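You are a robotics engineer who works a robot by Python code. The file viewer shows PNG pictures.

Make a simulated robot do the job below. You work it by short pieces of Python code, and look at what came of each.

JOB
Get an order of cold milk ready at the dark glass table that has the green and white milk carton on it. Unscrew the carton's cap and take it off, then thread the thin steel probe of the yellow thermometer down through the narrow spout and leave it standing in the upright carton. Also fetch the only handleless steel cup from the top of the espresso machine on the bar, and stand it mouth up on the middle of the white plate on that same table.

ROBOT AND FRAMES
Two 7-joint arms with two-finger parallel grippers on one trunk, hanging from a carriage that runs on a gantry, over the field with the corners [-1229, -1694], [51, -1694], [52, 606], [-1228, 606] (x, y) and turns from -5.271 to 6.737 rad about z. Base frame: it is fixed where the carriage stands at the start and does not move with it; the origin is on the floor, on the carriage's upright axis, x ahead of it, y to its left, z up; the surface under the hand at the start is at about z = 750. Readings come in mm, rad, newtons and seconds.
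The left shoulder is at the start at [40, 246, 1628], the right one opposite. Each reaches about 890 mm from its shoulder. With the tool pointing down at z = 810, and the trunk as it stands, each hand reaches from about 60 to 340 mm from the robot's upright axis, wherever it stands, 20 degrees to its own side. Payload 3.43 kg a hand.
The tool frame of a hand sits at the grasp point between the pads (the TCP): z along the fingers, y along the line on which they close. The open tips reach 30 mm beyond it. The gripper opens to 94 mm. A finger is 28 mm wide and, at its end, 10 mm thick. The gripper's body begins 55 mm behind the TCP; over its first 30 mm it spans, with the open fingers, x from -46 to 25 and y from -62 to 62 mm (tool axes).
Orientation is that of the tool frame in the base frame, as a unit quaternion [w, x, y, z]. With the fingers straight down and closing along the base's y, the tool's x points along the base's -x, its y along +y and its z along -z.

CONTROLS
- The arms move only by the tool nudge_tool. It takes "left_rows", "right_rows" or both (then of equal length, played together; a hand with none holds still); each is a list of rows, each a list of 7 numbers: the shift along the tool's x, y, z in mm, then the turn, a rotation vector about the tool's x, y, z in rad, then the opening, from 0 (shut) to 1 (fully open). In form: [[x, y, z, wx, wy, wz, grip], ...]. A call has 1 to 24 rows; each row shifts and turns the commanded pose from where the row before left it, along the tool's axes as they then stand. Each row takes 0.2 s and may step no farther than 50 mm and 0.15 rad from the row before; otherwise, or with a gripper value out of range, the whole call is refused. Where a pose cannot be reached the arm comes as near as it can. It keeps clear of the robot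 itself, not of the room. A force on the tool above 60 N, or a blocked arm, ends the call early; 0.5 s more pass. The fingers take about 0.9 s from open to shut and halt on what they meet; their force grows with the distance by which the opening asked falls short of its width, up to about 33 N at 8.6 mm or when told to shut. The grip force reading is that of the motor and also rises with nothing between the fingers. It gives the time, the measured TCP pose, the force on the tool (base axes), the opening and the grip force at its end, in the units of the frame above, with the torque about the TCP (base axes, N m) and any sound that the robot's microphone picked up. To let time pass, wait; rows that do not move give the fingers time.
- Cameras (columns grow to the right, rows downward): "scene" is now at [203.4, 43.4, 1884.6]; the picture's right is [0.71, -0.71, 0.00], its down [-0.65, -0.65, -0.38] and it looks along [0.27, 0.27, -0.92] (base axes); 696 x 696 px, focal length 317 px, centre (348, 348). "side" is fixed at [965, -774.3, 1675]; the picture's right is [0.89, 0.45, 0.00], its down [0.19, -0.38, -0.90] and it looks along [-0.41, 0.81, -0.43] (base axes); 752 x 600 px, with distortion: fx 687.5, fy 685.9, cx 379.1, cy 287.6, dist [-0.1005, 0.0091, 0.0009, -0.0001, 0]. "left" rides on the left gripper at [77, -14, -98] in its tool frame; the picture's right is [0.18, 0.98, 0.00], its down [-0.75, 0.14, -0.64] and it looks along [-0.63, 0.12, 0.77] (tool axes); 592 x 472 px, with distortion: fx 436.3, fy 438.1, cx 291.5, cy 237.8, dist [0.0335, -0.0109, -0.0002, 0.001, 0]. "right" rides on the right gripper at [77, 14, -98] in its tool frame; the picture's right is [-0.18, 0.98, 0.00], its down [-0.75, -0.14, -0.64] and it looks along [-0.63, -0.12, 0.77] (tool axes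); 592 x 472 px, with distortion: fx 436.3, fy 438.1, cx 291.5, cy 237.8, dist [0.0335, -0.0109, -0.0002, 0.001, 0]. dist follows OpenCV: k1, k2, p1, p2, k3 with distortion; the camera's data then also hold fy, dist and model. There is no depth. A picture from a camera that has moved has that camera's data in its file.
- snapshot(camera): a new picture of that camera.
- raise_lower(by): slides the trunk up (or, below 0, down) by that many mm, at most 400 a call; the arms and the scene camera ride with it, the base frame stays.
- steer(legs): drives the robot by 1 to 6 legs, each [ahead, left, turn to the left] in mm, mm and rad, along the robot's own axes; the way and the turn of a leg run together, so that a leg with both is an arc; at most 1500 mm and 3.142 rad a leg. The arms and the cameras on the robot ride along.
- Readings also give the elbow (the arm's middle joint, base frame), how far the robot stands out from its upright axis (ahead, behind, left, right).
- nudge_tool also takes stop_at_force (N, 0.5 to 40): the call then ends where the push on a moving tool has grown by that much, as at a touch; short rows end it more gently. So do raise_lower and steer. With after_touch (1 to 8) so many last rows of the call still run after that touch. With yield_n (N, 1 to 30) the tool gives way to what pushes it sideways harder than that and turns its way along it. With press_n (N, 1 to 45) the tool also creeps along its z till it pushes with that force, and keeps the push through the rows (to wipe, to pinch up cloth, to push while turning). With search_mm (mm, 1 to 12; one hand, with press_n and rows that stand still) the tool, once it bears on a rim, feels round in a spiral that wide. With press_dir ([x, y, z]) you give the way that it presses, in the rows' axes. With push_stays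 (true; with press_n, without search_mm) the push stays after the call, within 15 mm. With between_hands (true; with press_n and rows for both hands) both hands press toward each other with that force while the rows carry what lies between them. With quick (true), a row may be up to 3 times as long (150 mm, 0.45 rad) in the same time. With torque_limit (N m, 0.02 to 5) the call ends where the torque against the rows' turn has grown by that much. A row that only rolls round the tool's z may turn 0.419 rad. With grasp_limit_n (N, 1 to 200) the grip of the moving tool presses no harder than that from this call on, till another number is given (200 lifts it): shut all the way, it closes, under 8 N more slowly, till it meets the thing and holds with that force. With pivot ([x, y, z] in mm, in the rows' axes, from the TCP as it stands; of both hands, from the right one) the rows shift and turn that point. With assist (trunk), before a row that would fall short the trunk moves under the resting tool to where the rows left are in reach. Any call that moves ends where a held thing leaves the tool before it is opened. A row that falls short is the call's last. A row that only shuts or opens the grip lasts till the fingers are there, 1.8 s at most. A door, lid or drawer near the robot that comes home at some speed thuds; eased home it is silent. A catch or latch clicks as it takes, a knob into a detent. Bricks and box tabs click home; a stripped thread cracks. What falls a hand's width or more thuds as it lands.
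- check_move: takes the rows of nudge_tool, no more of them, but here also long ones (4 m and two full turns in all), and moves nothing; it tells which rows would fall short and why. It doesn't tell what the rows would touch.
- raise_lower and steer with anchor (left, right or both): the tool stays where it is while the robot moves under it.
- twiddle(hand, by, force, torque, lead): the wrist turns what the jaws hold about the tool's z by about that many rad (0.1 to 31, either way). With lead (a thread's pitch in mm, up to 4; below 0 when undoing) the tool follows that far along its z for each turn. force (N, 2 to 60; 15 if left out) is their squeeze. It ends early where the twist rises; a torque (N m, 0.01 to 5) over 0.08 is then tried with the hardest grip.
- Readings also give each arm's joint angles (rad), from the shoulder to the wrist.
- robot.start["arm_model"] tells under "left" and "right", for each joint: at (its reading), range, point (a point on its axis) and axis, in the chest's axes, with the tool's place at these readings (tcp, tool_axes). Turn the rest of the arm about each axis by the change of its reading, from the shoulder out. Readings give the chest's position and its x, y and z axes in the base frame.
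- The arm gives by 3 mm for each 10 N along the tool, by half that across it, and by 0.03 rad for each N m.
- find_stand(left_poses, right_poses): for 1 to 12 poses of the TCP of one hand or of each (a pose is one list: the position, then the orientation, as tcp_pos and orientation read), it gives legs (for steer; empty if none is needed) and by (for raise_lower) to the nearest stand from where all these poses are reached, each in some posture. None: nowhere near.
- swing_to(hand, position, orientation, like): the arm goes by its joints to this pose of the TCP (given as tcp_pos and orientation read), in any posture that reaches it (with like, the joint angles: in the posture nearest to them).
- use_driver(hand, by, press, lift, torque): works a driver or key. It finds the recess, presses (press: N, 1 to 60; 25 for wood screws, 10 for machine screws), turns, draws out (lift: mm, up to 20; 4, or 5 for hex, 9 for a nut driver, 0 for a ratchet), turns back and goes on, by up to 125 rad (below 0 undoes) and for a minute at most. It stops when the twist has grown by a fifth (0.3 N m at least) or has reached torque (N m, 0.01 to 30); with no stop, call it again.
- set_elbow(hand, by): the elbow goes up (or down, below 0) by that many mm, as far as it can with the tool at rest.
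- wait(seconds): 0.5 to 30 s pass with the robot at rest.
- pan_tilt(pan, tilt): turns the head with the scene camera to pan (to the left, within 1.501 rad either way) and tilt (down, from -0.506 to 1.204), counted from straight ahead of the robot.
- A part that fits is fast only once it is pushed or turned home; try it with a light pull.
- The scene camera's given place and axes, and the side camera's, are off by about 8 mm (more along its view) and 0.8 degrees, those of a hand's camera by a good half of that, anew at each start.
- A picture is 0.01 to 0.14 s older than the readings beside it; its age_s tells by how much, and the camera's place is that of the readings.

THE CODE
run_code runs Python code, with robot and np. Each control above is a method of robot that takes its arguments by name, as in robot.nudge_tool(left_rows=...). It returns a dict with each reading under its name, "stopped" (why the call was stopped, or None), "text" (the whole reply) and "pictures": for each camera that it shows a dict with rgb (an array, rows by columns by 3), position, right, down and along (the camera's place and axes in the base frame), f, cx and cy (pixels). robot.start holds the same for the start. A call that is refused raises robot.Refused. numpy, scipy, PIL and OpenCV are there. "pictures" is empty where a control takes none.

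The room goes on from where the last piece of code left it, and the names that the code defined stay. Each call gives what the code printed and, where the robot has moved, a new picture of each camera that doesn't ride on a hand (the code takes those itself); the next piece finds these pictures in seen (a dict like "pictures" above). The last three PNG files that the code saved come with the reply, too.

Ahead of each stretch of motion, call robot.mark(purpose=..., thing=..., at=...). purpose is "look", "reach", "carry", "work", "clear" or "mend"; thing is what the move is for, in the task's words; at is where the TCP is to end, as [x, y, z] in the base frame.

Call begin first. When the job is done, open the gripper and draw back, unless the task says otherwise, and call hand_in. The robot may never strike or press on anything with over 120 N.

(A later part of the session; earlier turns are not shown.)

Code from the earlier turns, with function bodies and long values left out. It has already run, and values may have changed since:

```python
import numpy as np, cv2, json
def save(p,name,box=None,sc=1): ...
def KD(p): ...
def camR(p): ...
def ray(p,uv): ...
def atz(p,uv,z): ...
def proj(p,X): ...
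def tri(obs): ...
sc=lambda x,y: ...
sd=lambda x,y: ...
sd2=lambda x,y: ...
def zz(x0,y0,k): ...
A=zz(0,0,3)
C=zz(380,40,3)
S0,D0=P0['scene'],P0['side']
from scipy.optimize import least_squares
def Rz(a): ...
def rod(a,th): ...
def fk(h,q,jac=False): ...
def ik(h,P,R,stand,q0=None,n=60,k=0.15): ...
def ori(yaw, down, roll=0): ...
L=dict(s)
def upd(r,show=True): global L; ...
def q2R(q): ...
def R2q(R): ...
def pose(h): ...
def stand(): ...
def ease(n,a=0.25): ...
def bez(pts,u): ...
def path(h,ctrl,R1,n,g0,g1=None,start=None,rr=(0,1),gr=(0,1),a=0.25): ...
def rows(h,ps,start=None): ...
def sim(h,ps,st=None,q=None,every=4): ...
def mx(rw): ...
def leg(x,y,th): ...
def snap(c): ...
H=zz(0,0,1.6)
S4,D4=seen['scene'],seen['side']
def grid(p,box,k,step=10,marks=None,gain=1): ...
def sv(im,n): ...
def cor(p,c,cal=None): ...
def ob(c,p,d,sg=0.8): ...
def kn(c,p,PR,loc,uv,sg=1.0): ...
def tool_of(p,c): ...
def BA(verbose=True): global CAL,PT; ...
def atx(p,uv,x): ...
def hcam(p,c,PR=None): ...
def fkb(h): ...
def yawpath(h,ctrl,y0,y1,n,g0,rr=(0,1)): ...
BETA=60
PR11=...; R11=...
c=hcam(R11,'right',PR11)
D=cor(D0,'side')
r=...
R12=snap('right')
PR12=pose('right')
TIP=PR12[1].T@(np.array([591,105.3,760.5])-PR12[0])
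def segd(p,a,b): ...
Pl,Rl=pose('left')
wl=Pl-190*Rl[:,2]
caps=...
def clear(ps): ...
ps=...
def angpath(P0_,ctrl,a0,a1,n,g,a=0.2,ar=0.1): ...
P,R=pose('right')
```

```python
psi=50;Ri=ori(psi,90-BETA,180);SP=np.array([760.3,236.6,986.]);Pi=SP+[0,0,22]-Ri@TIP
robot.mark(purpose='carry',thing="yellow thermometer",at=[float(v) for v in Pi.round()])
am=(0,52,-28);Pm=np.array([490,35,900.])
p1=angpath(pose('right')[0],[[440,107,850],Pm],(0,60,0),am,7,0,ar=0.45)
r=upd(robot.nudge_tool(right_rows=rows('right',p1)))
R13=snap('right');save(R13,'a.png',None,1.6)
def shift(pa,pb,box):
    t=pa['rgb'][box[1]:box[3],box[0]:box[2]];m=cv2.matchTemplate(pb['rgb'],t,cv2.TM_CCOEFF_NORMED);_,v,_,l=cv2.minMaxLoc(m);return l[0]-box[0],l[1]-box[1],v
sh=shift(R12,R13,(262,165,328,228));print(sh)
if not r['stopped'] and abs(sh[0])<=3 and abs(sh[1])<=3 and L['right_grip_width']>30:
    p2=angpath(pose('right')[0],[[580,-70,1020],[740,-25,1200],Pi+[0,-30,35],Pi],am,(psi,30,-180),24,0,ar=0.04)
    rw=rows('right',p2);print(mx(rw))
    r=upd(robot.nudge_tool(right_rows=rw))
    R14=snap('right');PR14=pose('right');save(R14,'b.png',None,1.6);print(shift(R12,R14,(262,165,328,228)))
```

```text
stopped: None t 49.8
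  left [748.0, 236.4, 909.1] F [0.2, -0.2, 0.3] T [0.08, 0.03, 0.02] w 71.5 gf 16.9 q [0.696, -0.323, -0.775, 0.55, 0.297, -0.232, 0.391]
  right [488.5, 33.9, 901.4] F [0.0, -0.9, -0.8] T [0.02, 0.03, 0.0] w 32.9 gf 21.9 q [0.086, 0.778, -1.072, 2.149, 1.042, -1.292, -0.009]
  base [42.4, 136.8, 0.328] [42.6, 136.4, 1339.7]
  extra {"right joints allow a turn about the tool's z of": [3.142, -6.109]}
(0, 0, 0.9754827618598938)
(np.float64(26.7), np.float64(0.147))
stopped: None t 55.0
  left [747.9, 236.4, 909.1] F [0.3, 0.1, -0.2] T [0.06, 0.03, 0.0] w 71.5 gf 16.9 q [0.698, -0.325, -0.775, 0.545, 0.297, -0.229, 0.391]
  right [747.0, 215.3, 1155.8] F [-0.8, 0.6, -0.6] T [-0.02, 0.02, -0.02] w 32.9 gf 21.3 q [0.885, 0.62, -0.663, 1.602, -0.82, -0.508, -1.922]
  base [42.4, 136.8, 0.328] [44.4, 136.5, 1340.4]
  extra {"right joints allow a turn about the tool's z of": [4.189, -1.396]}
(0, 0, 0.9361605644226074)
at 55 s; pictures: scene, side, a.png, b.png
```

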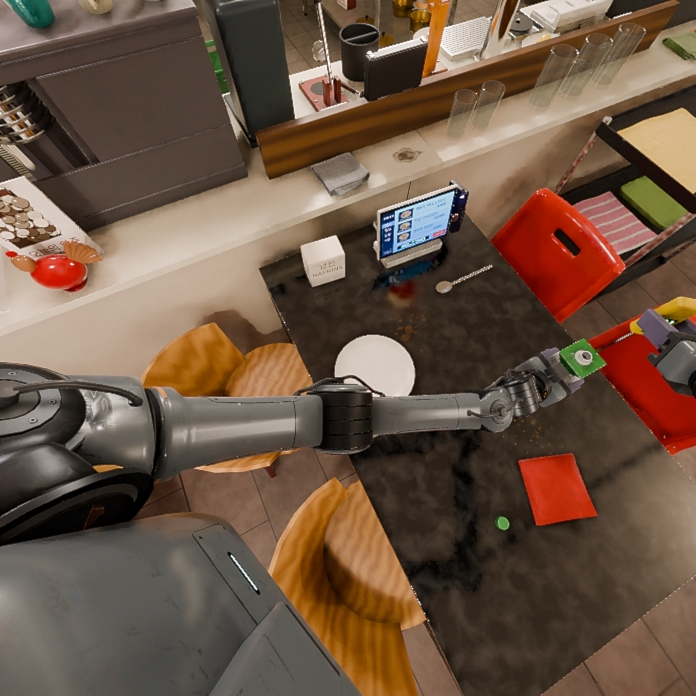

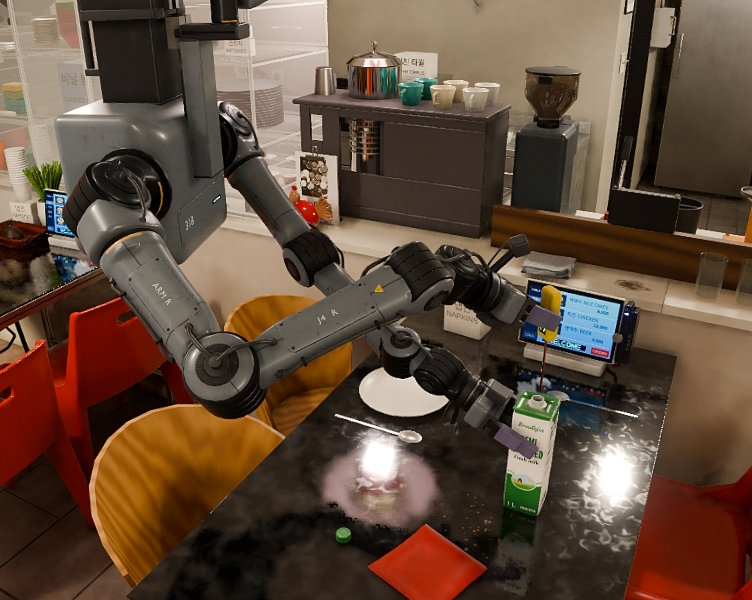

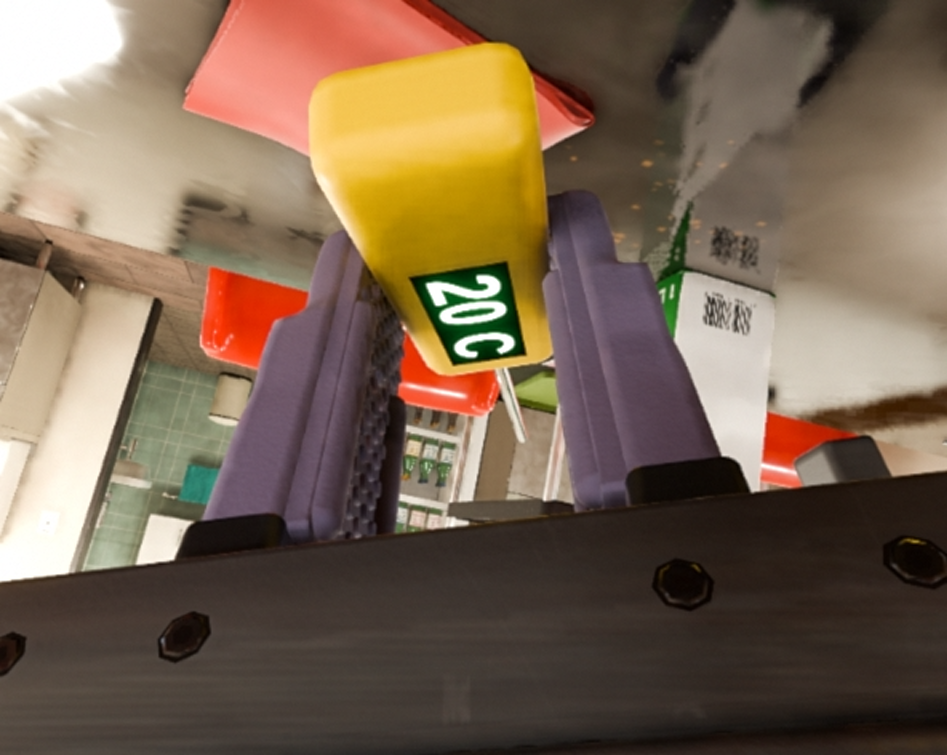

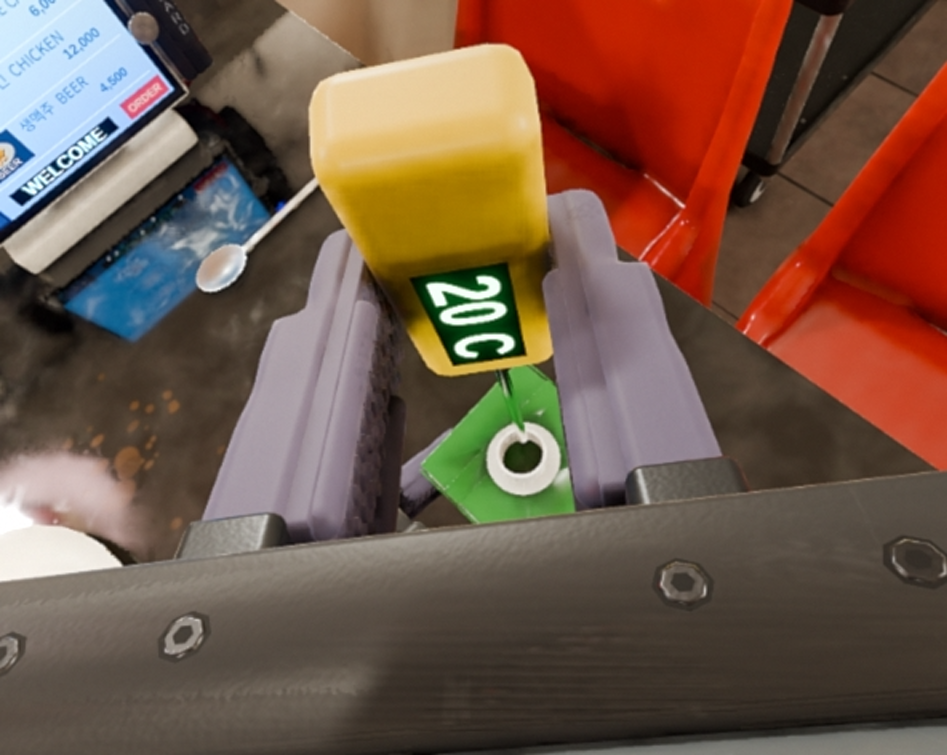

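```python
P,R=PR14;c=hcam(R14,'right',PR14);D=cor(seen['side'],'side');S=cor(seen['scene'],'scene')
o,v=ray(c,H(524,441));t=P+R@TIP;t=o+v*((t-o)@v);TIP=R.T@(t-P);print('tip',t,TIP,'dir',R@PR12[1].T@[1,0,0])
circ=lambda C,r,n=16:[np.array(C)+[r*np.cos(a),r*np.sin(a),0] for a in np.linspace(0,2*np.pi,n,endpoint=False)]
sv(grid(R14,(270,220,380,330),8,marks=proj(c,[t,[t[0],t[1],986]]+circ(SP,9))),'a.png')
sv(np.hstack([grid(seen['side'],(510,335,575,425),8,marks=proj(D,[t,SP])),grid(seen['scene'],(565,305,640,395),8,marks=proj(S,[t,SP]))]),'b.png')
```

```text
tip [ 763.691  233.826 1004.862] [-118.505    0.757   96.747] dir [ 0.007  0.    -1.   ]
at 55 s; pictures: a.png, b.png
```

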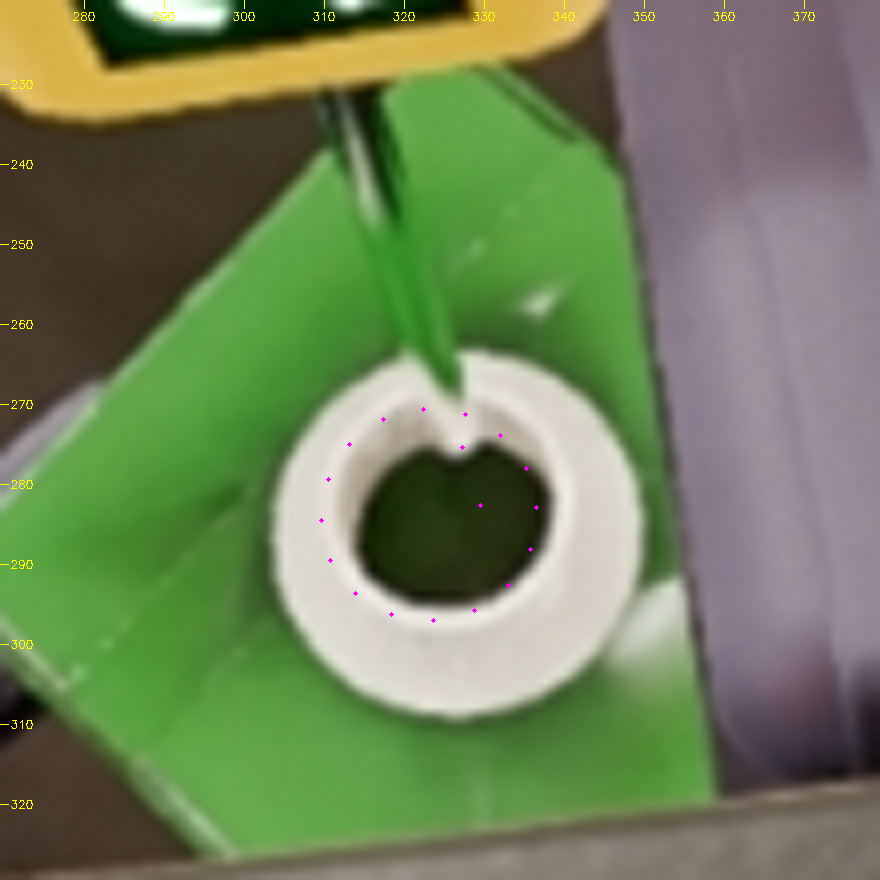

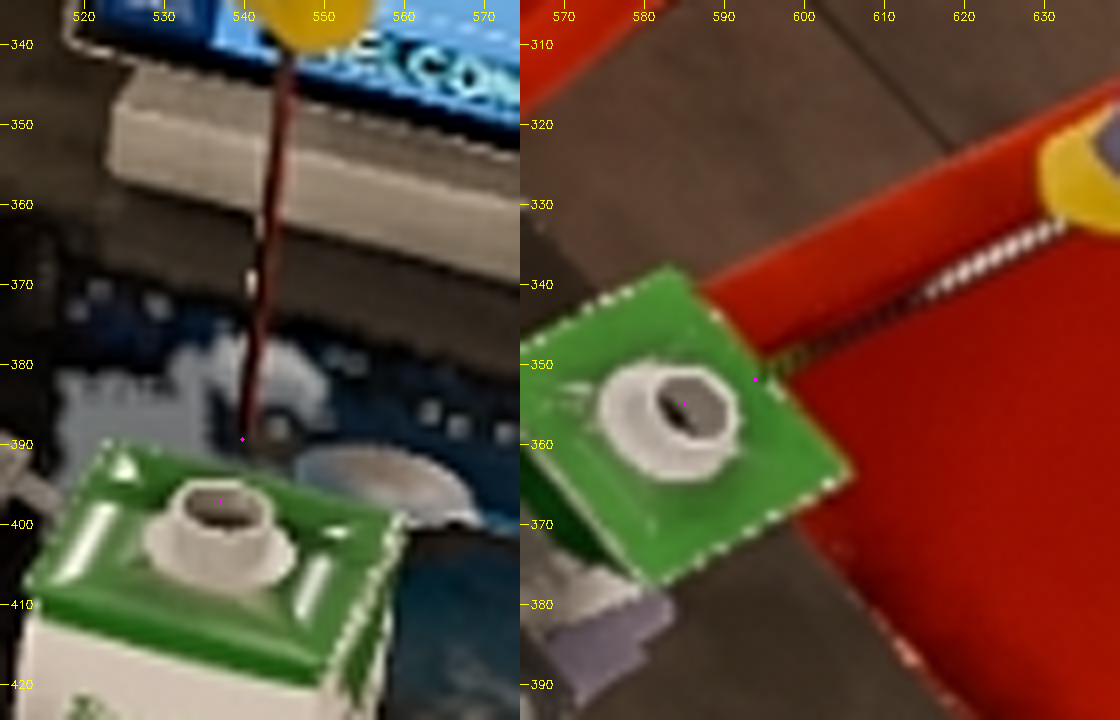

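```python
spc=atz(c,(325.2,282.3),986);d=spc-t;d[2]=0;print(spc,d)
P,R=pose('right');dn=np.array([0,0,-1.])
robot.mark(purpose='work',thing="thermometer's probe into the spout",at=[float(v) for v in (P+d+118*dn).round()])
ps=[(P+d*0.6+dn*4,R,0),(P+d+dn*9,R,0)]+[(P+d+dn*k,R,0) for k in (19,29,39)]
r=upd(robot.nudge_tool(right_rows=rows('right',ps),stop_at_force=2.5))
R15=snap('right');sv(grid(R15,(260,200,390,330),7),'a.png')
```

```text
[761.98  236.203 986.   ] [-1.711  2.376  0.   ]
stopped: None t 57.1
  left [748.0, 236.4, 909.1] F [-0.1, -1.3, 0.5] T [0.07, 0.0, 0.02] w 71.5 gf 17.0 q [0.696, -0.323, -0.775, 0.546, 0.297, -0.23, 0.391]
  right [745.9, 218.3, 1116.6] F [0.2, 0.0, 0.1] T [-0.02, -0.01, -0.03] w 32.9 gf 22.2 q [0.817, 0.611, -0.682, 1.574, -0.728, -0.485, -2.009]
  base [42.4, 136.8, 0.328] [44.5, 136.6, 1340.3]
  extra {"right joints allow a turn about the tool's z of": [3.84, -1.92]}
at 57 s; pictures: scene, side, a.png
```

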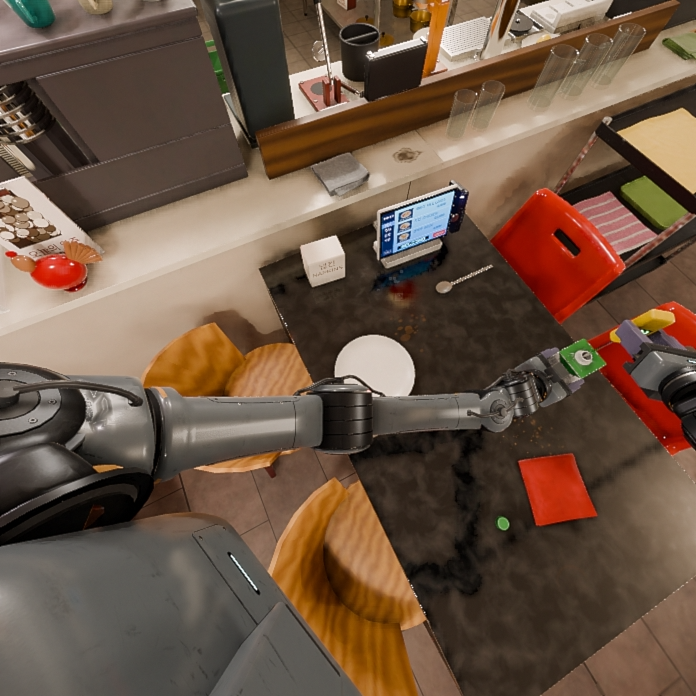

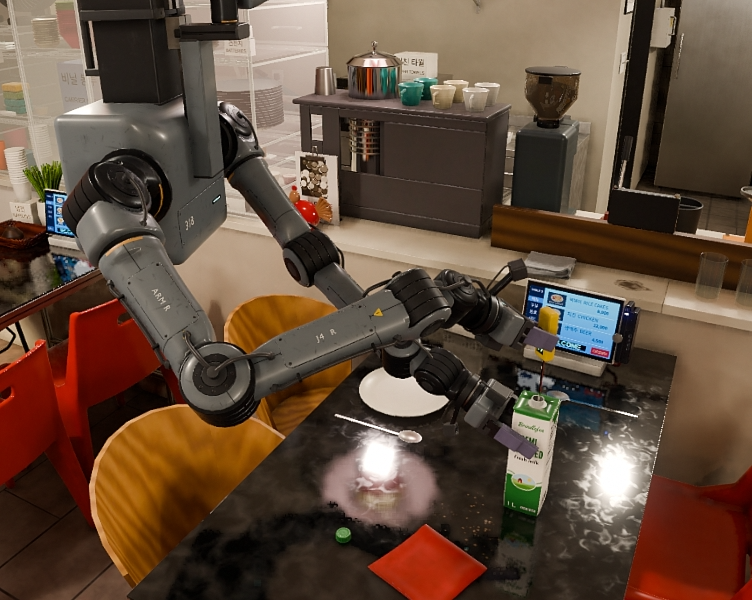

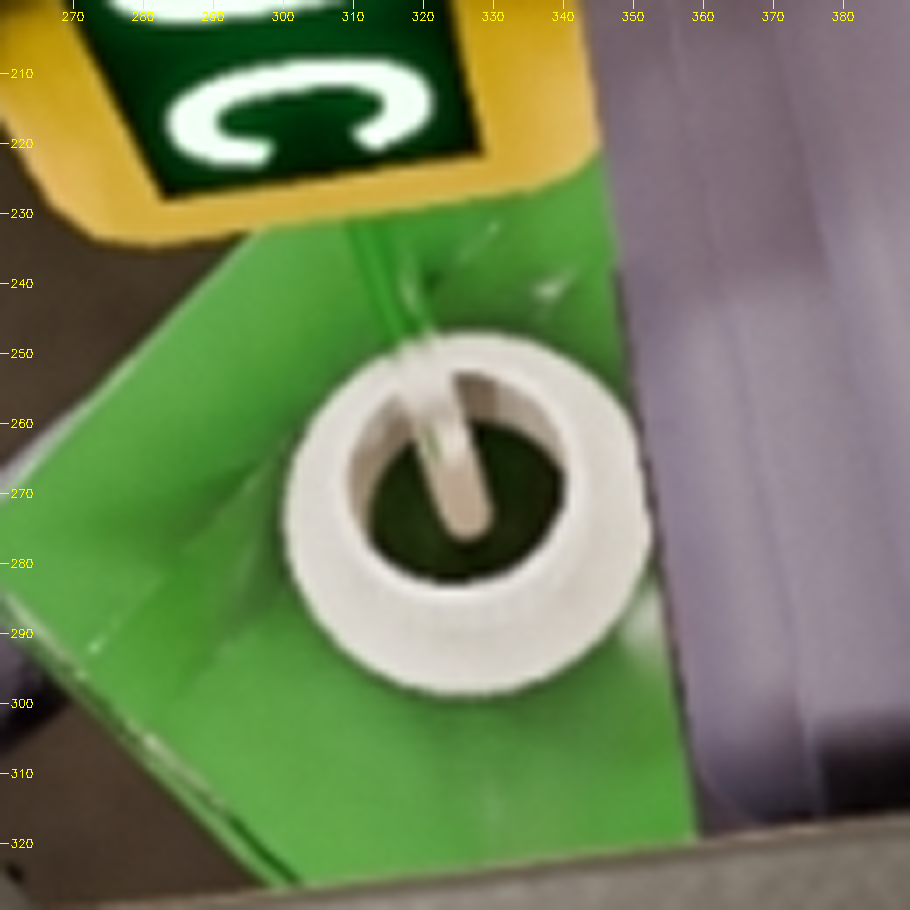

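```python
P,R=pose('right');c=hcam(R15,'right');t=P+R@TIP;d=atz(c,(324.8,268),986)-t;d[2]=0;print(d)
d=np.clip(d,-1.5,1.5)
ks=[10,20,30,40,50,60,68,72,75,77,79,81,83,85,87]
ps=[(P+d*min(1,k/40)+dn*k,R,0) for k in ks]
print(robot.check_move(right_rows=rows('right',ps))['text'])
r=upd(robot.nudge_tool(right_rows=rows('right',ps),stop_at_force=2.0))
R16=snap('right');save(R16,'a.png',None,1.6);print(shift(R12,R16,(262,165,328,228)))
sv(grid(snap('side'),(480,330,590,440),8),'b.png')
```

```text
[-0.539 -0.771  0.   ]
every row is in reach
stopped: stopped in row 15 (right hand): the force on the tool changed by as much as was asked; the commanded pose now lies on the row's line, as far along as the tool got t 61.9
  left [747.8, 236.3, 909.6] F [-0.1, -0.4, 0.7] T [0.06, 0.0, -0.02] w 71.5 gf 16.9 q [0.696, -0.325, -0.777, 0.546, 0.297, -0.23, 0.391]
  right [746.0, 215.8, 1036.2] F [-0.3, 0.6, 0.5] T [-0.01, -0.03, 0.02] w 33.2 gf 21.7 q [0.716, 0.599, -0.759, 1.485, -0.527, -0.403, -2.155]
  base [42.4, 136.8, 0.328] [44.6, 136.6, 1340.2]
  extra {"right joints allow a turn about the tool's z of": [3.665, -1.745], 'stopped in row 15 (right hand)': "the force on the tool changed by as much as was asked; the commanded pose now lies on the row's line, as far along as the tool got"}
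(0, 0, 0.9215061068534851)
at 62 s; pictures: scene, side, a.png, b.png
```

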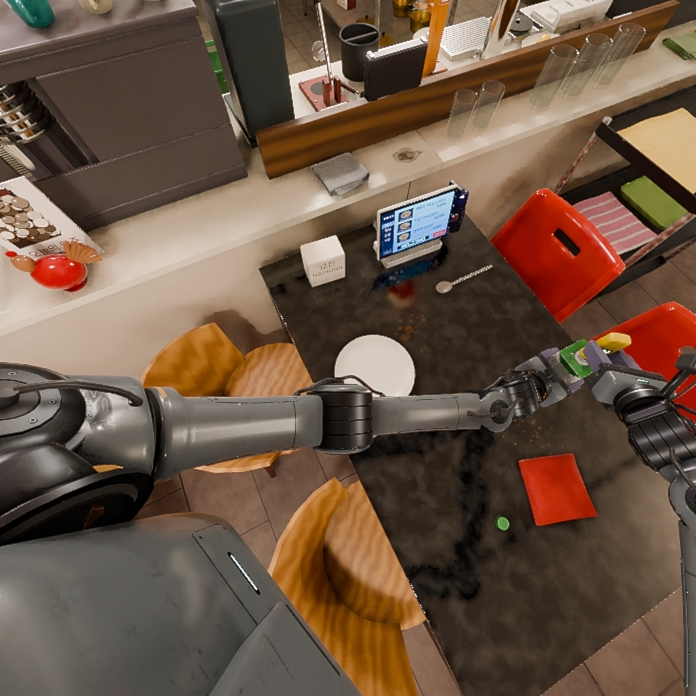

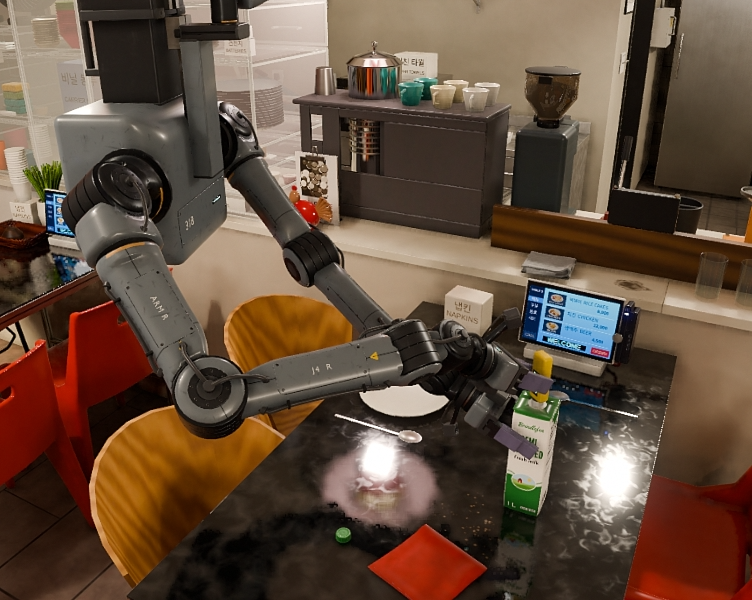

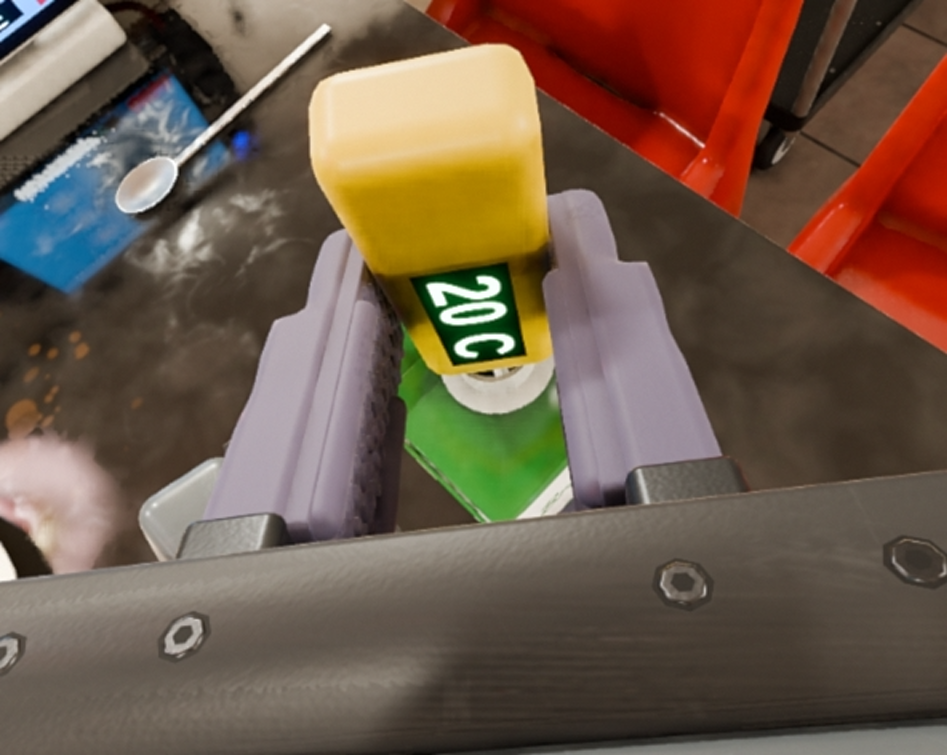

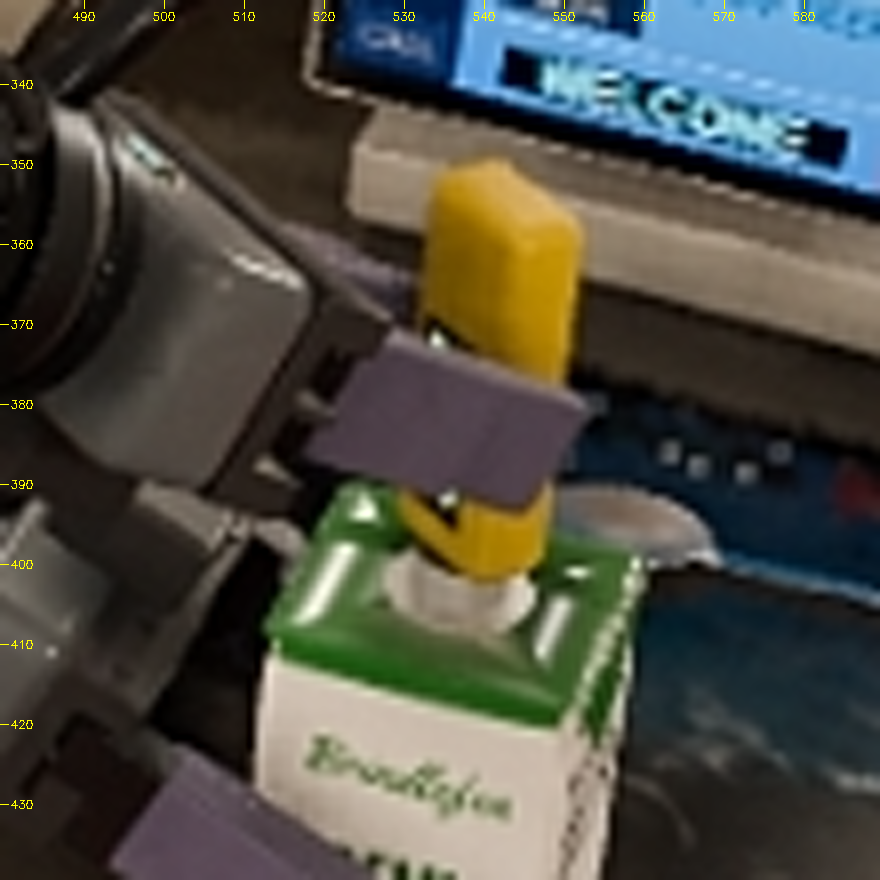

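```python
robot.mark(purpose='clear',thing="yellow thermometer",at=[690,150,1085])
r=upd(robot.nudge_tool(right_rows=[[0,0,0,0,0,0,g] for g in (0.39,0.46,0.58,0.75)]))
R17=snap('right');save(R17,'a.png',None,1.6)
Ds=snap('side');sv(grid(Ds,(480,330,590,440),7),'b.png')
sv(grid(Ds,(200,0,460,250),4,step=20),'c.png')
```

```text
stopped: None t 63.3
  left [747.8, 236.4, 909.6] F [-0.6, -1.0, -1.2] T [0.08, 0.02, -0.05] w 71.5 gf 16.6 q [0.696, -0.323, -0.775, 0.546, 0.297, -0.23, 0.391]
  right [744.5, 217.1, 1034.8] F [0.6, -0.2, 0.3] T [0.02, -0.01, 0.0] w 70.3 gf 0.2 q [0.714, 0.6, -0.759, 1.489, -0.525, -0.405, -2.154]
  base [42.4, 136.8, 0.328] [44.6, 136.6, 1340.3]
  extra {'left_mean force': [-0.29, -0.72, 0.07], 'right_mean force': [0.12, -0.11, 0.27], "right joints allow a turn about the tool's z of": [3.665, -1.745]}
at 63 s; pictures: scene, side, a.png, b.png, c.png
```

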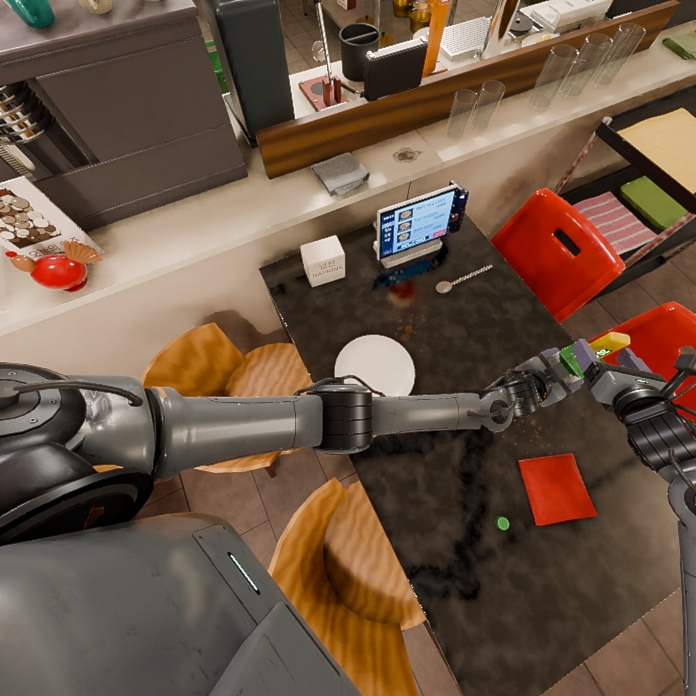

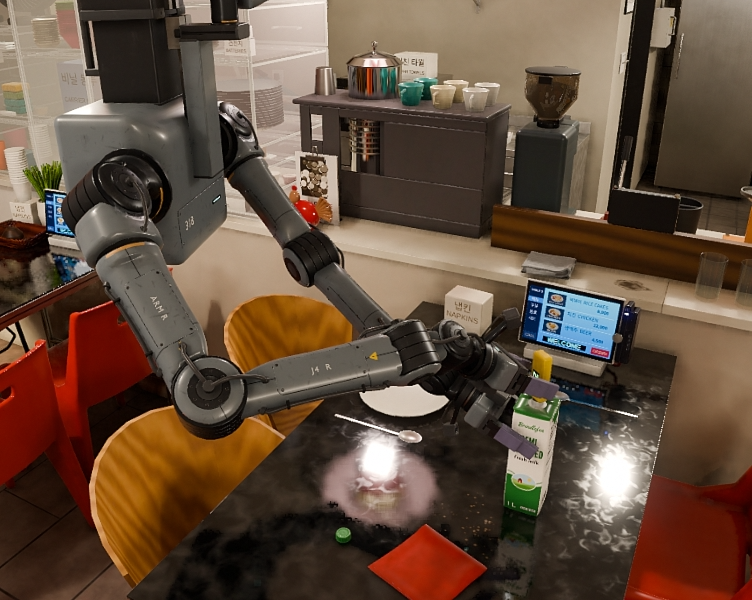

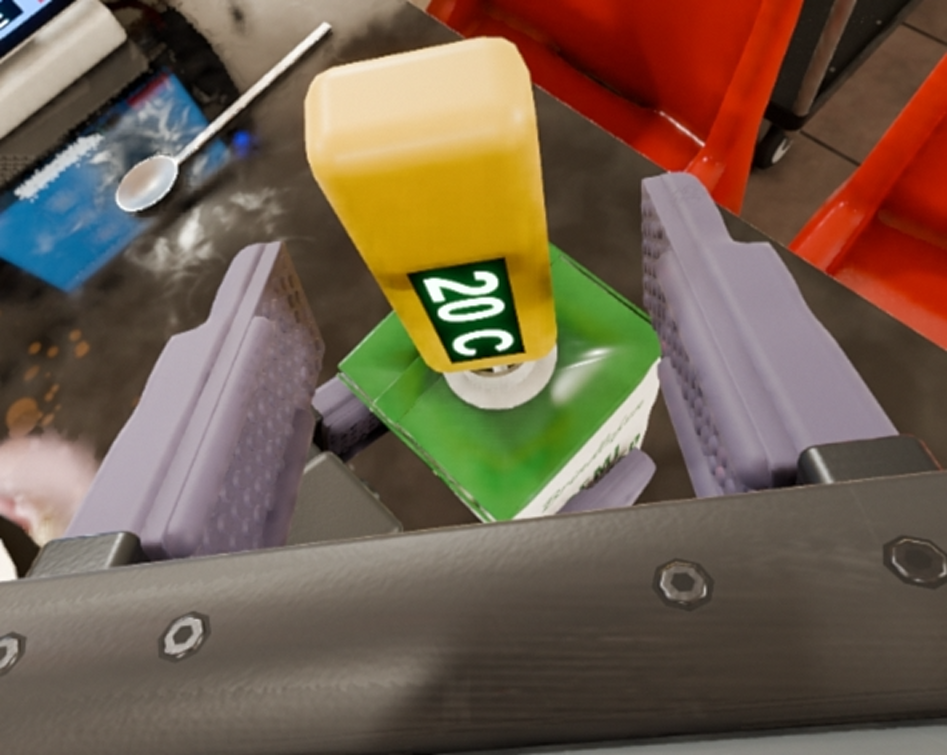

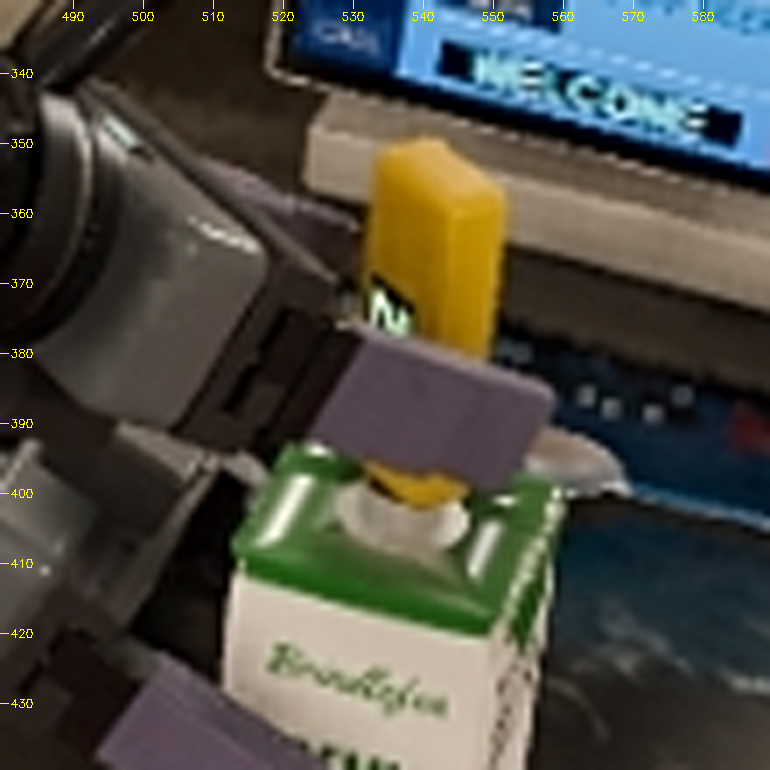

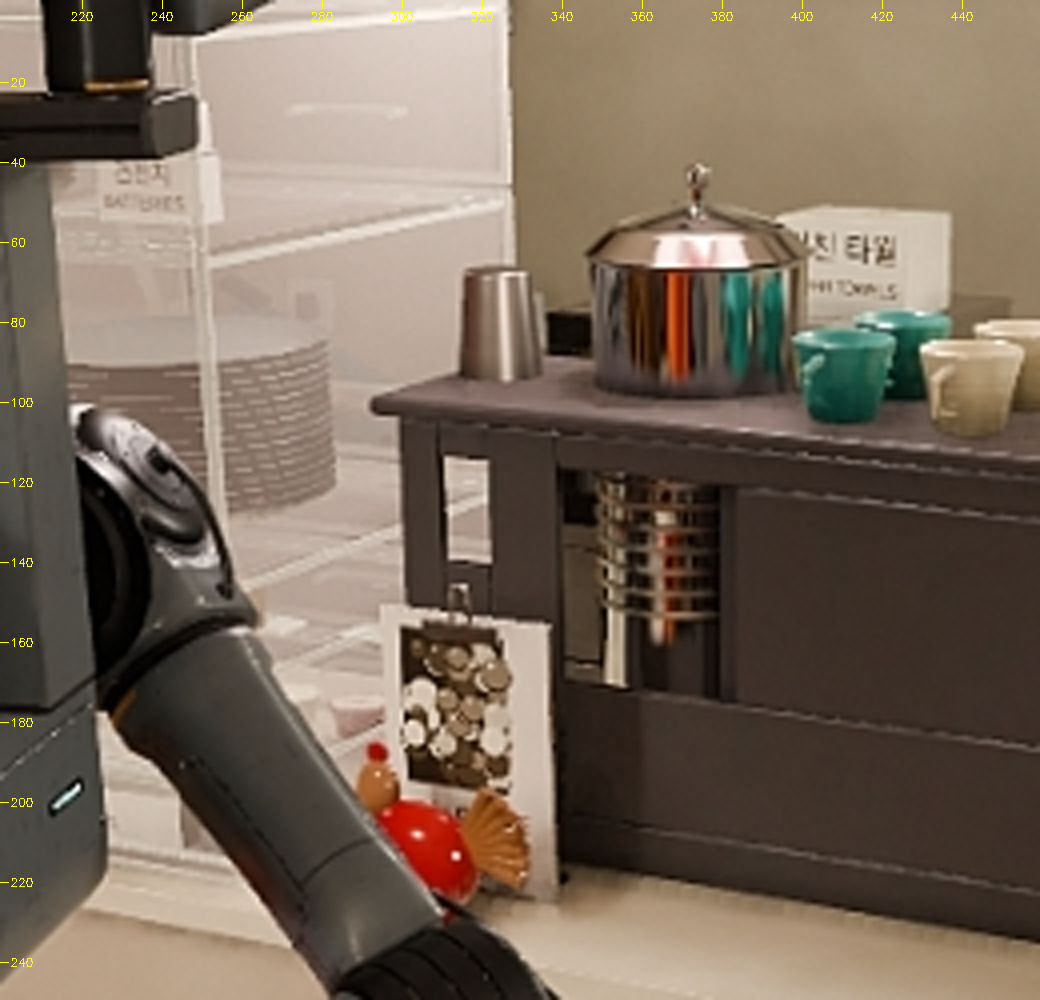

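```python
robot.mark(purpose='look',thing="handleless steel cup",at=[745,217,1035])
r=upd(robot.pan_tilt(pan=1.15,tilt=0.55),False)
S5=snap('scene');D=cor(Ds,'side');S=cor(S0,'scene')
print(tri([(S,A(315,440)),(D,C(320,235))]),tri([(S,A(190,322)),(D,C(392,195))]),tri([(S,A(510,715)),(D,C(297,597))]))
for z in (1260,1265,1270,1275): print(z,atz(D,(324.7,92.3),z),atz(D,(292.5,99.5),z))
print('case',atz(D,(262,220),880),atz(D,(170,222),880))
u,v=proj(cor(S5,'scene'),[-310,1320,1300]).astype(int);print(u,v)
sv(grid(S5,(u-80,v-70,u+100,v+70),6),'a.png')
```

```text
(array([ 336.66 , 1158.825, 1259.321]), [0.1, 0.1]) (array([ 334.133, 1410.83 , 1258.333]), [1.8, 1.8]) (array([ 331.033, 1176.047,  874.967]), [0.8, 0.8])
1260 [-305.854 1319.72  1260.   ] [-330.539 1154.49  1260.   ]
1265 [-290.363 1294.205 1265.   ] [-314.747 1130.996 1265.   ]
1270 [-274.873 1268.689 1270.   ] [-298.954 1107.502 1270.   ]
1275 [-259.382 1243.174 1275.   ] [-283.161 1084.008 1275.   ]
case [-373.2   998.66  880.  ] [-643.451  845.961  880.   ]
155 280
at 65 s; pictures: scene, side, a.png
```

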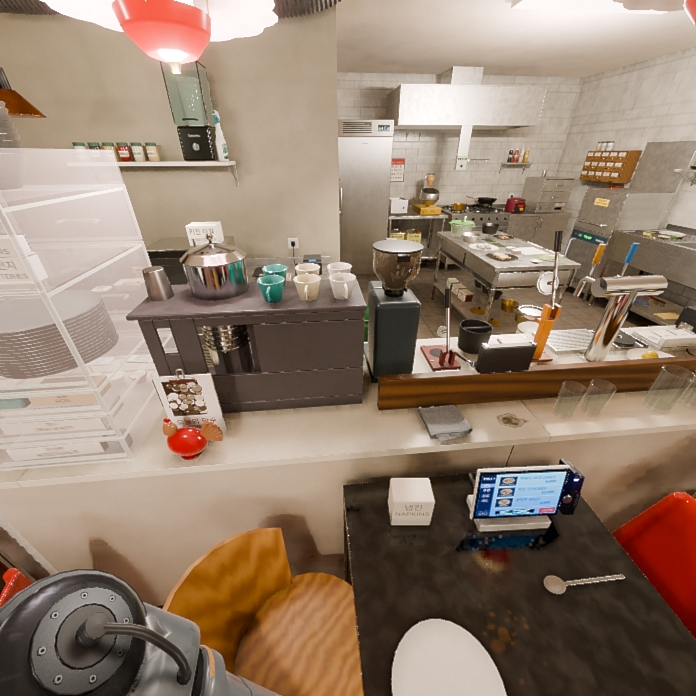

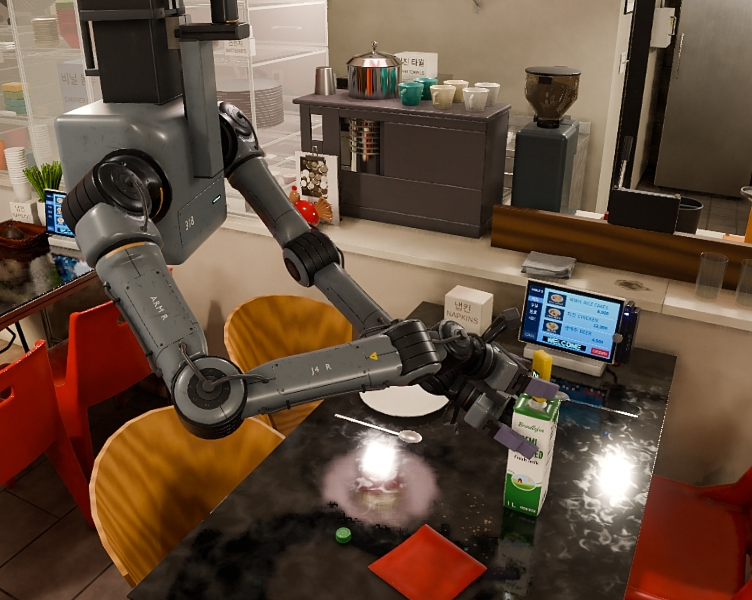

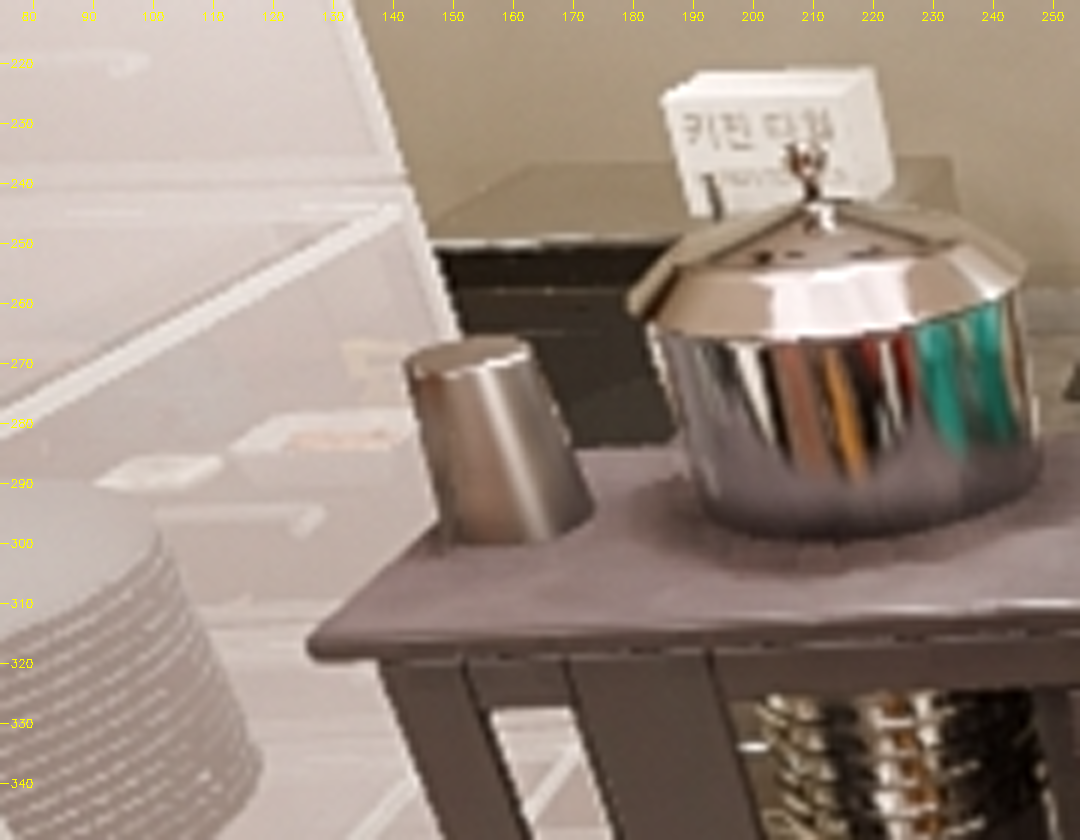

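```python
S=cor(S5,'scene')
print('mouth',tri([(S,(161,295.8)),(D,(324.7,92.3))]),atz(S,(161,295.8),1260))
print('top',tri([(S,(152.3,269)),(D,(323.6,67.2))]))
print('corner',tri([(S,(126.5,316)),(D,(292.5,99.5))]),atz(S,(126.5,316),1260),atz(S,(364,308),1260))
print('dome',tri([(S,(208.7,235.5)),(D,(373.9,43.3))]))
print('case',atz(S,(133,460),876),atz(S,(0,470),876),'counter',atz(S,(200,469),876))
print('case top/back',[atx(S,uv,-385) for uv in [(115,151),(0,203),(141,243)]])
dist=(np.array([-300,1310,1300])-D['position'])@D['along'];print('dia',21.2*dist/687,15.8*dist/687)
o,v=ray(D,(323.6,67.2));print(o+v*(1310-o[1])/v[1])
print('card top',tri([(S,(181,369)),(D,(314,146))]))
print('lamp ray',ray(S,(175,62)))
# plate
def plate_pts(p,seed):
    g=cv2.cvtColor(p['rgb'],cv2.COLOR_RGB2GRAY);m=(g>135).astype(np.uint8)
    n,lab=cv2.connectedComponents(m);k=(lab==lab[seed[1],seed[0]]).astype(np.uint8)
    return max(cv2.findContours(k,cv2.RETR_EXTERNAL,cv2.CHAIN_APPROX_NONE)[0],key=len)[::3,0].astype(float)
def fitc(X):
    so=least_squares(lambda a:np.linalg.norm(X[:,:2]-a[:2],axis=1)-a[2],np.r_[X[:,:2].mean(0),90],loss='soft_l1');return so.x,np.std(so.fun)
for z in (760,765,770):
  for nm,p,c_,seed in [('S0',S0,'scene',(308,355)),('S4',S4,'scene',(372,378)),('D0',D0,'side',(405,390))]:
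    cc=cor(p,c_);print(z,nm,fitc(np.array([atz(cc,uv,z) for uv in plate_pts(p,seed)])))
```

```text
mouth (array([-286.798, 1281.6  , 1265.498]), [3.8, 3.8]) [-294.787 1289.776 1260.   ]
top (array([-290.842, 1288.132, 1348.992]), [2.8, 2.8])
corner (array([-327.349, 1145.003, 1261.311]), [2.7, 2.7]) [-330.809 1145.539 1260.   ] [ 334.127 1132.304 1260.   ]
dome (array([-121.581, 1336.603, 1431.367]), [0.5, 0.5])
case [-365.064  972.907  876.   ] [-727.058  973.464  876.   ] counter [-158.992  921.374  876.   ]
case top/back [array([-385.   , 1479.885, 1652.321]), array([-385.   , 1005.328, 1565.777]), array([-385.   , 1452.94 , 1387.869])]
dia 72.30190784825412 53.885384151057316
[-301.345 1310.    1347.25 ]
card top (array([-178.478, 1036.249, 1145.747]), [0.4, 0.4])
lamp ray (array([ 207.544,  291.44 , 1643.647]), array([-0.286,  0.943,  0.171]))
760 S0 (array([407.017, 461.937, 108.514]), np.float64(1.1302410620396497))
760 S4 (array([409.888, 456.533, 108.972]), np.float64(0.8738121257170184))
760 D0 (array([404.954, 465.665, 107.635]), np.float64(1.1130122811223229))
765 S0 (array([406.117, 460.062, 108.028]), np.float64(1.1251501648682547))
765 S4 (array([408.854, 455.337, 108.361]), np.float64(0.8689091767626057))
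765 D0 (array([408.01 , 458.888, 107.042]), np.float64(1.106874217512998))
770 S0 (array([405.217, 458.187, 107.543]), np.float64(1.1200593468649436))
770 S4 (array([407.82 , 454.141, 107.75 ]), np.float64(0.8640062763749413))
770 D0 (array([411.066, 452.112, 106.45 ]), np.float64(1.1007363179128031))
at 65 s; pictures: none, as the robot has not moved
```

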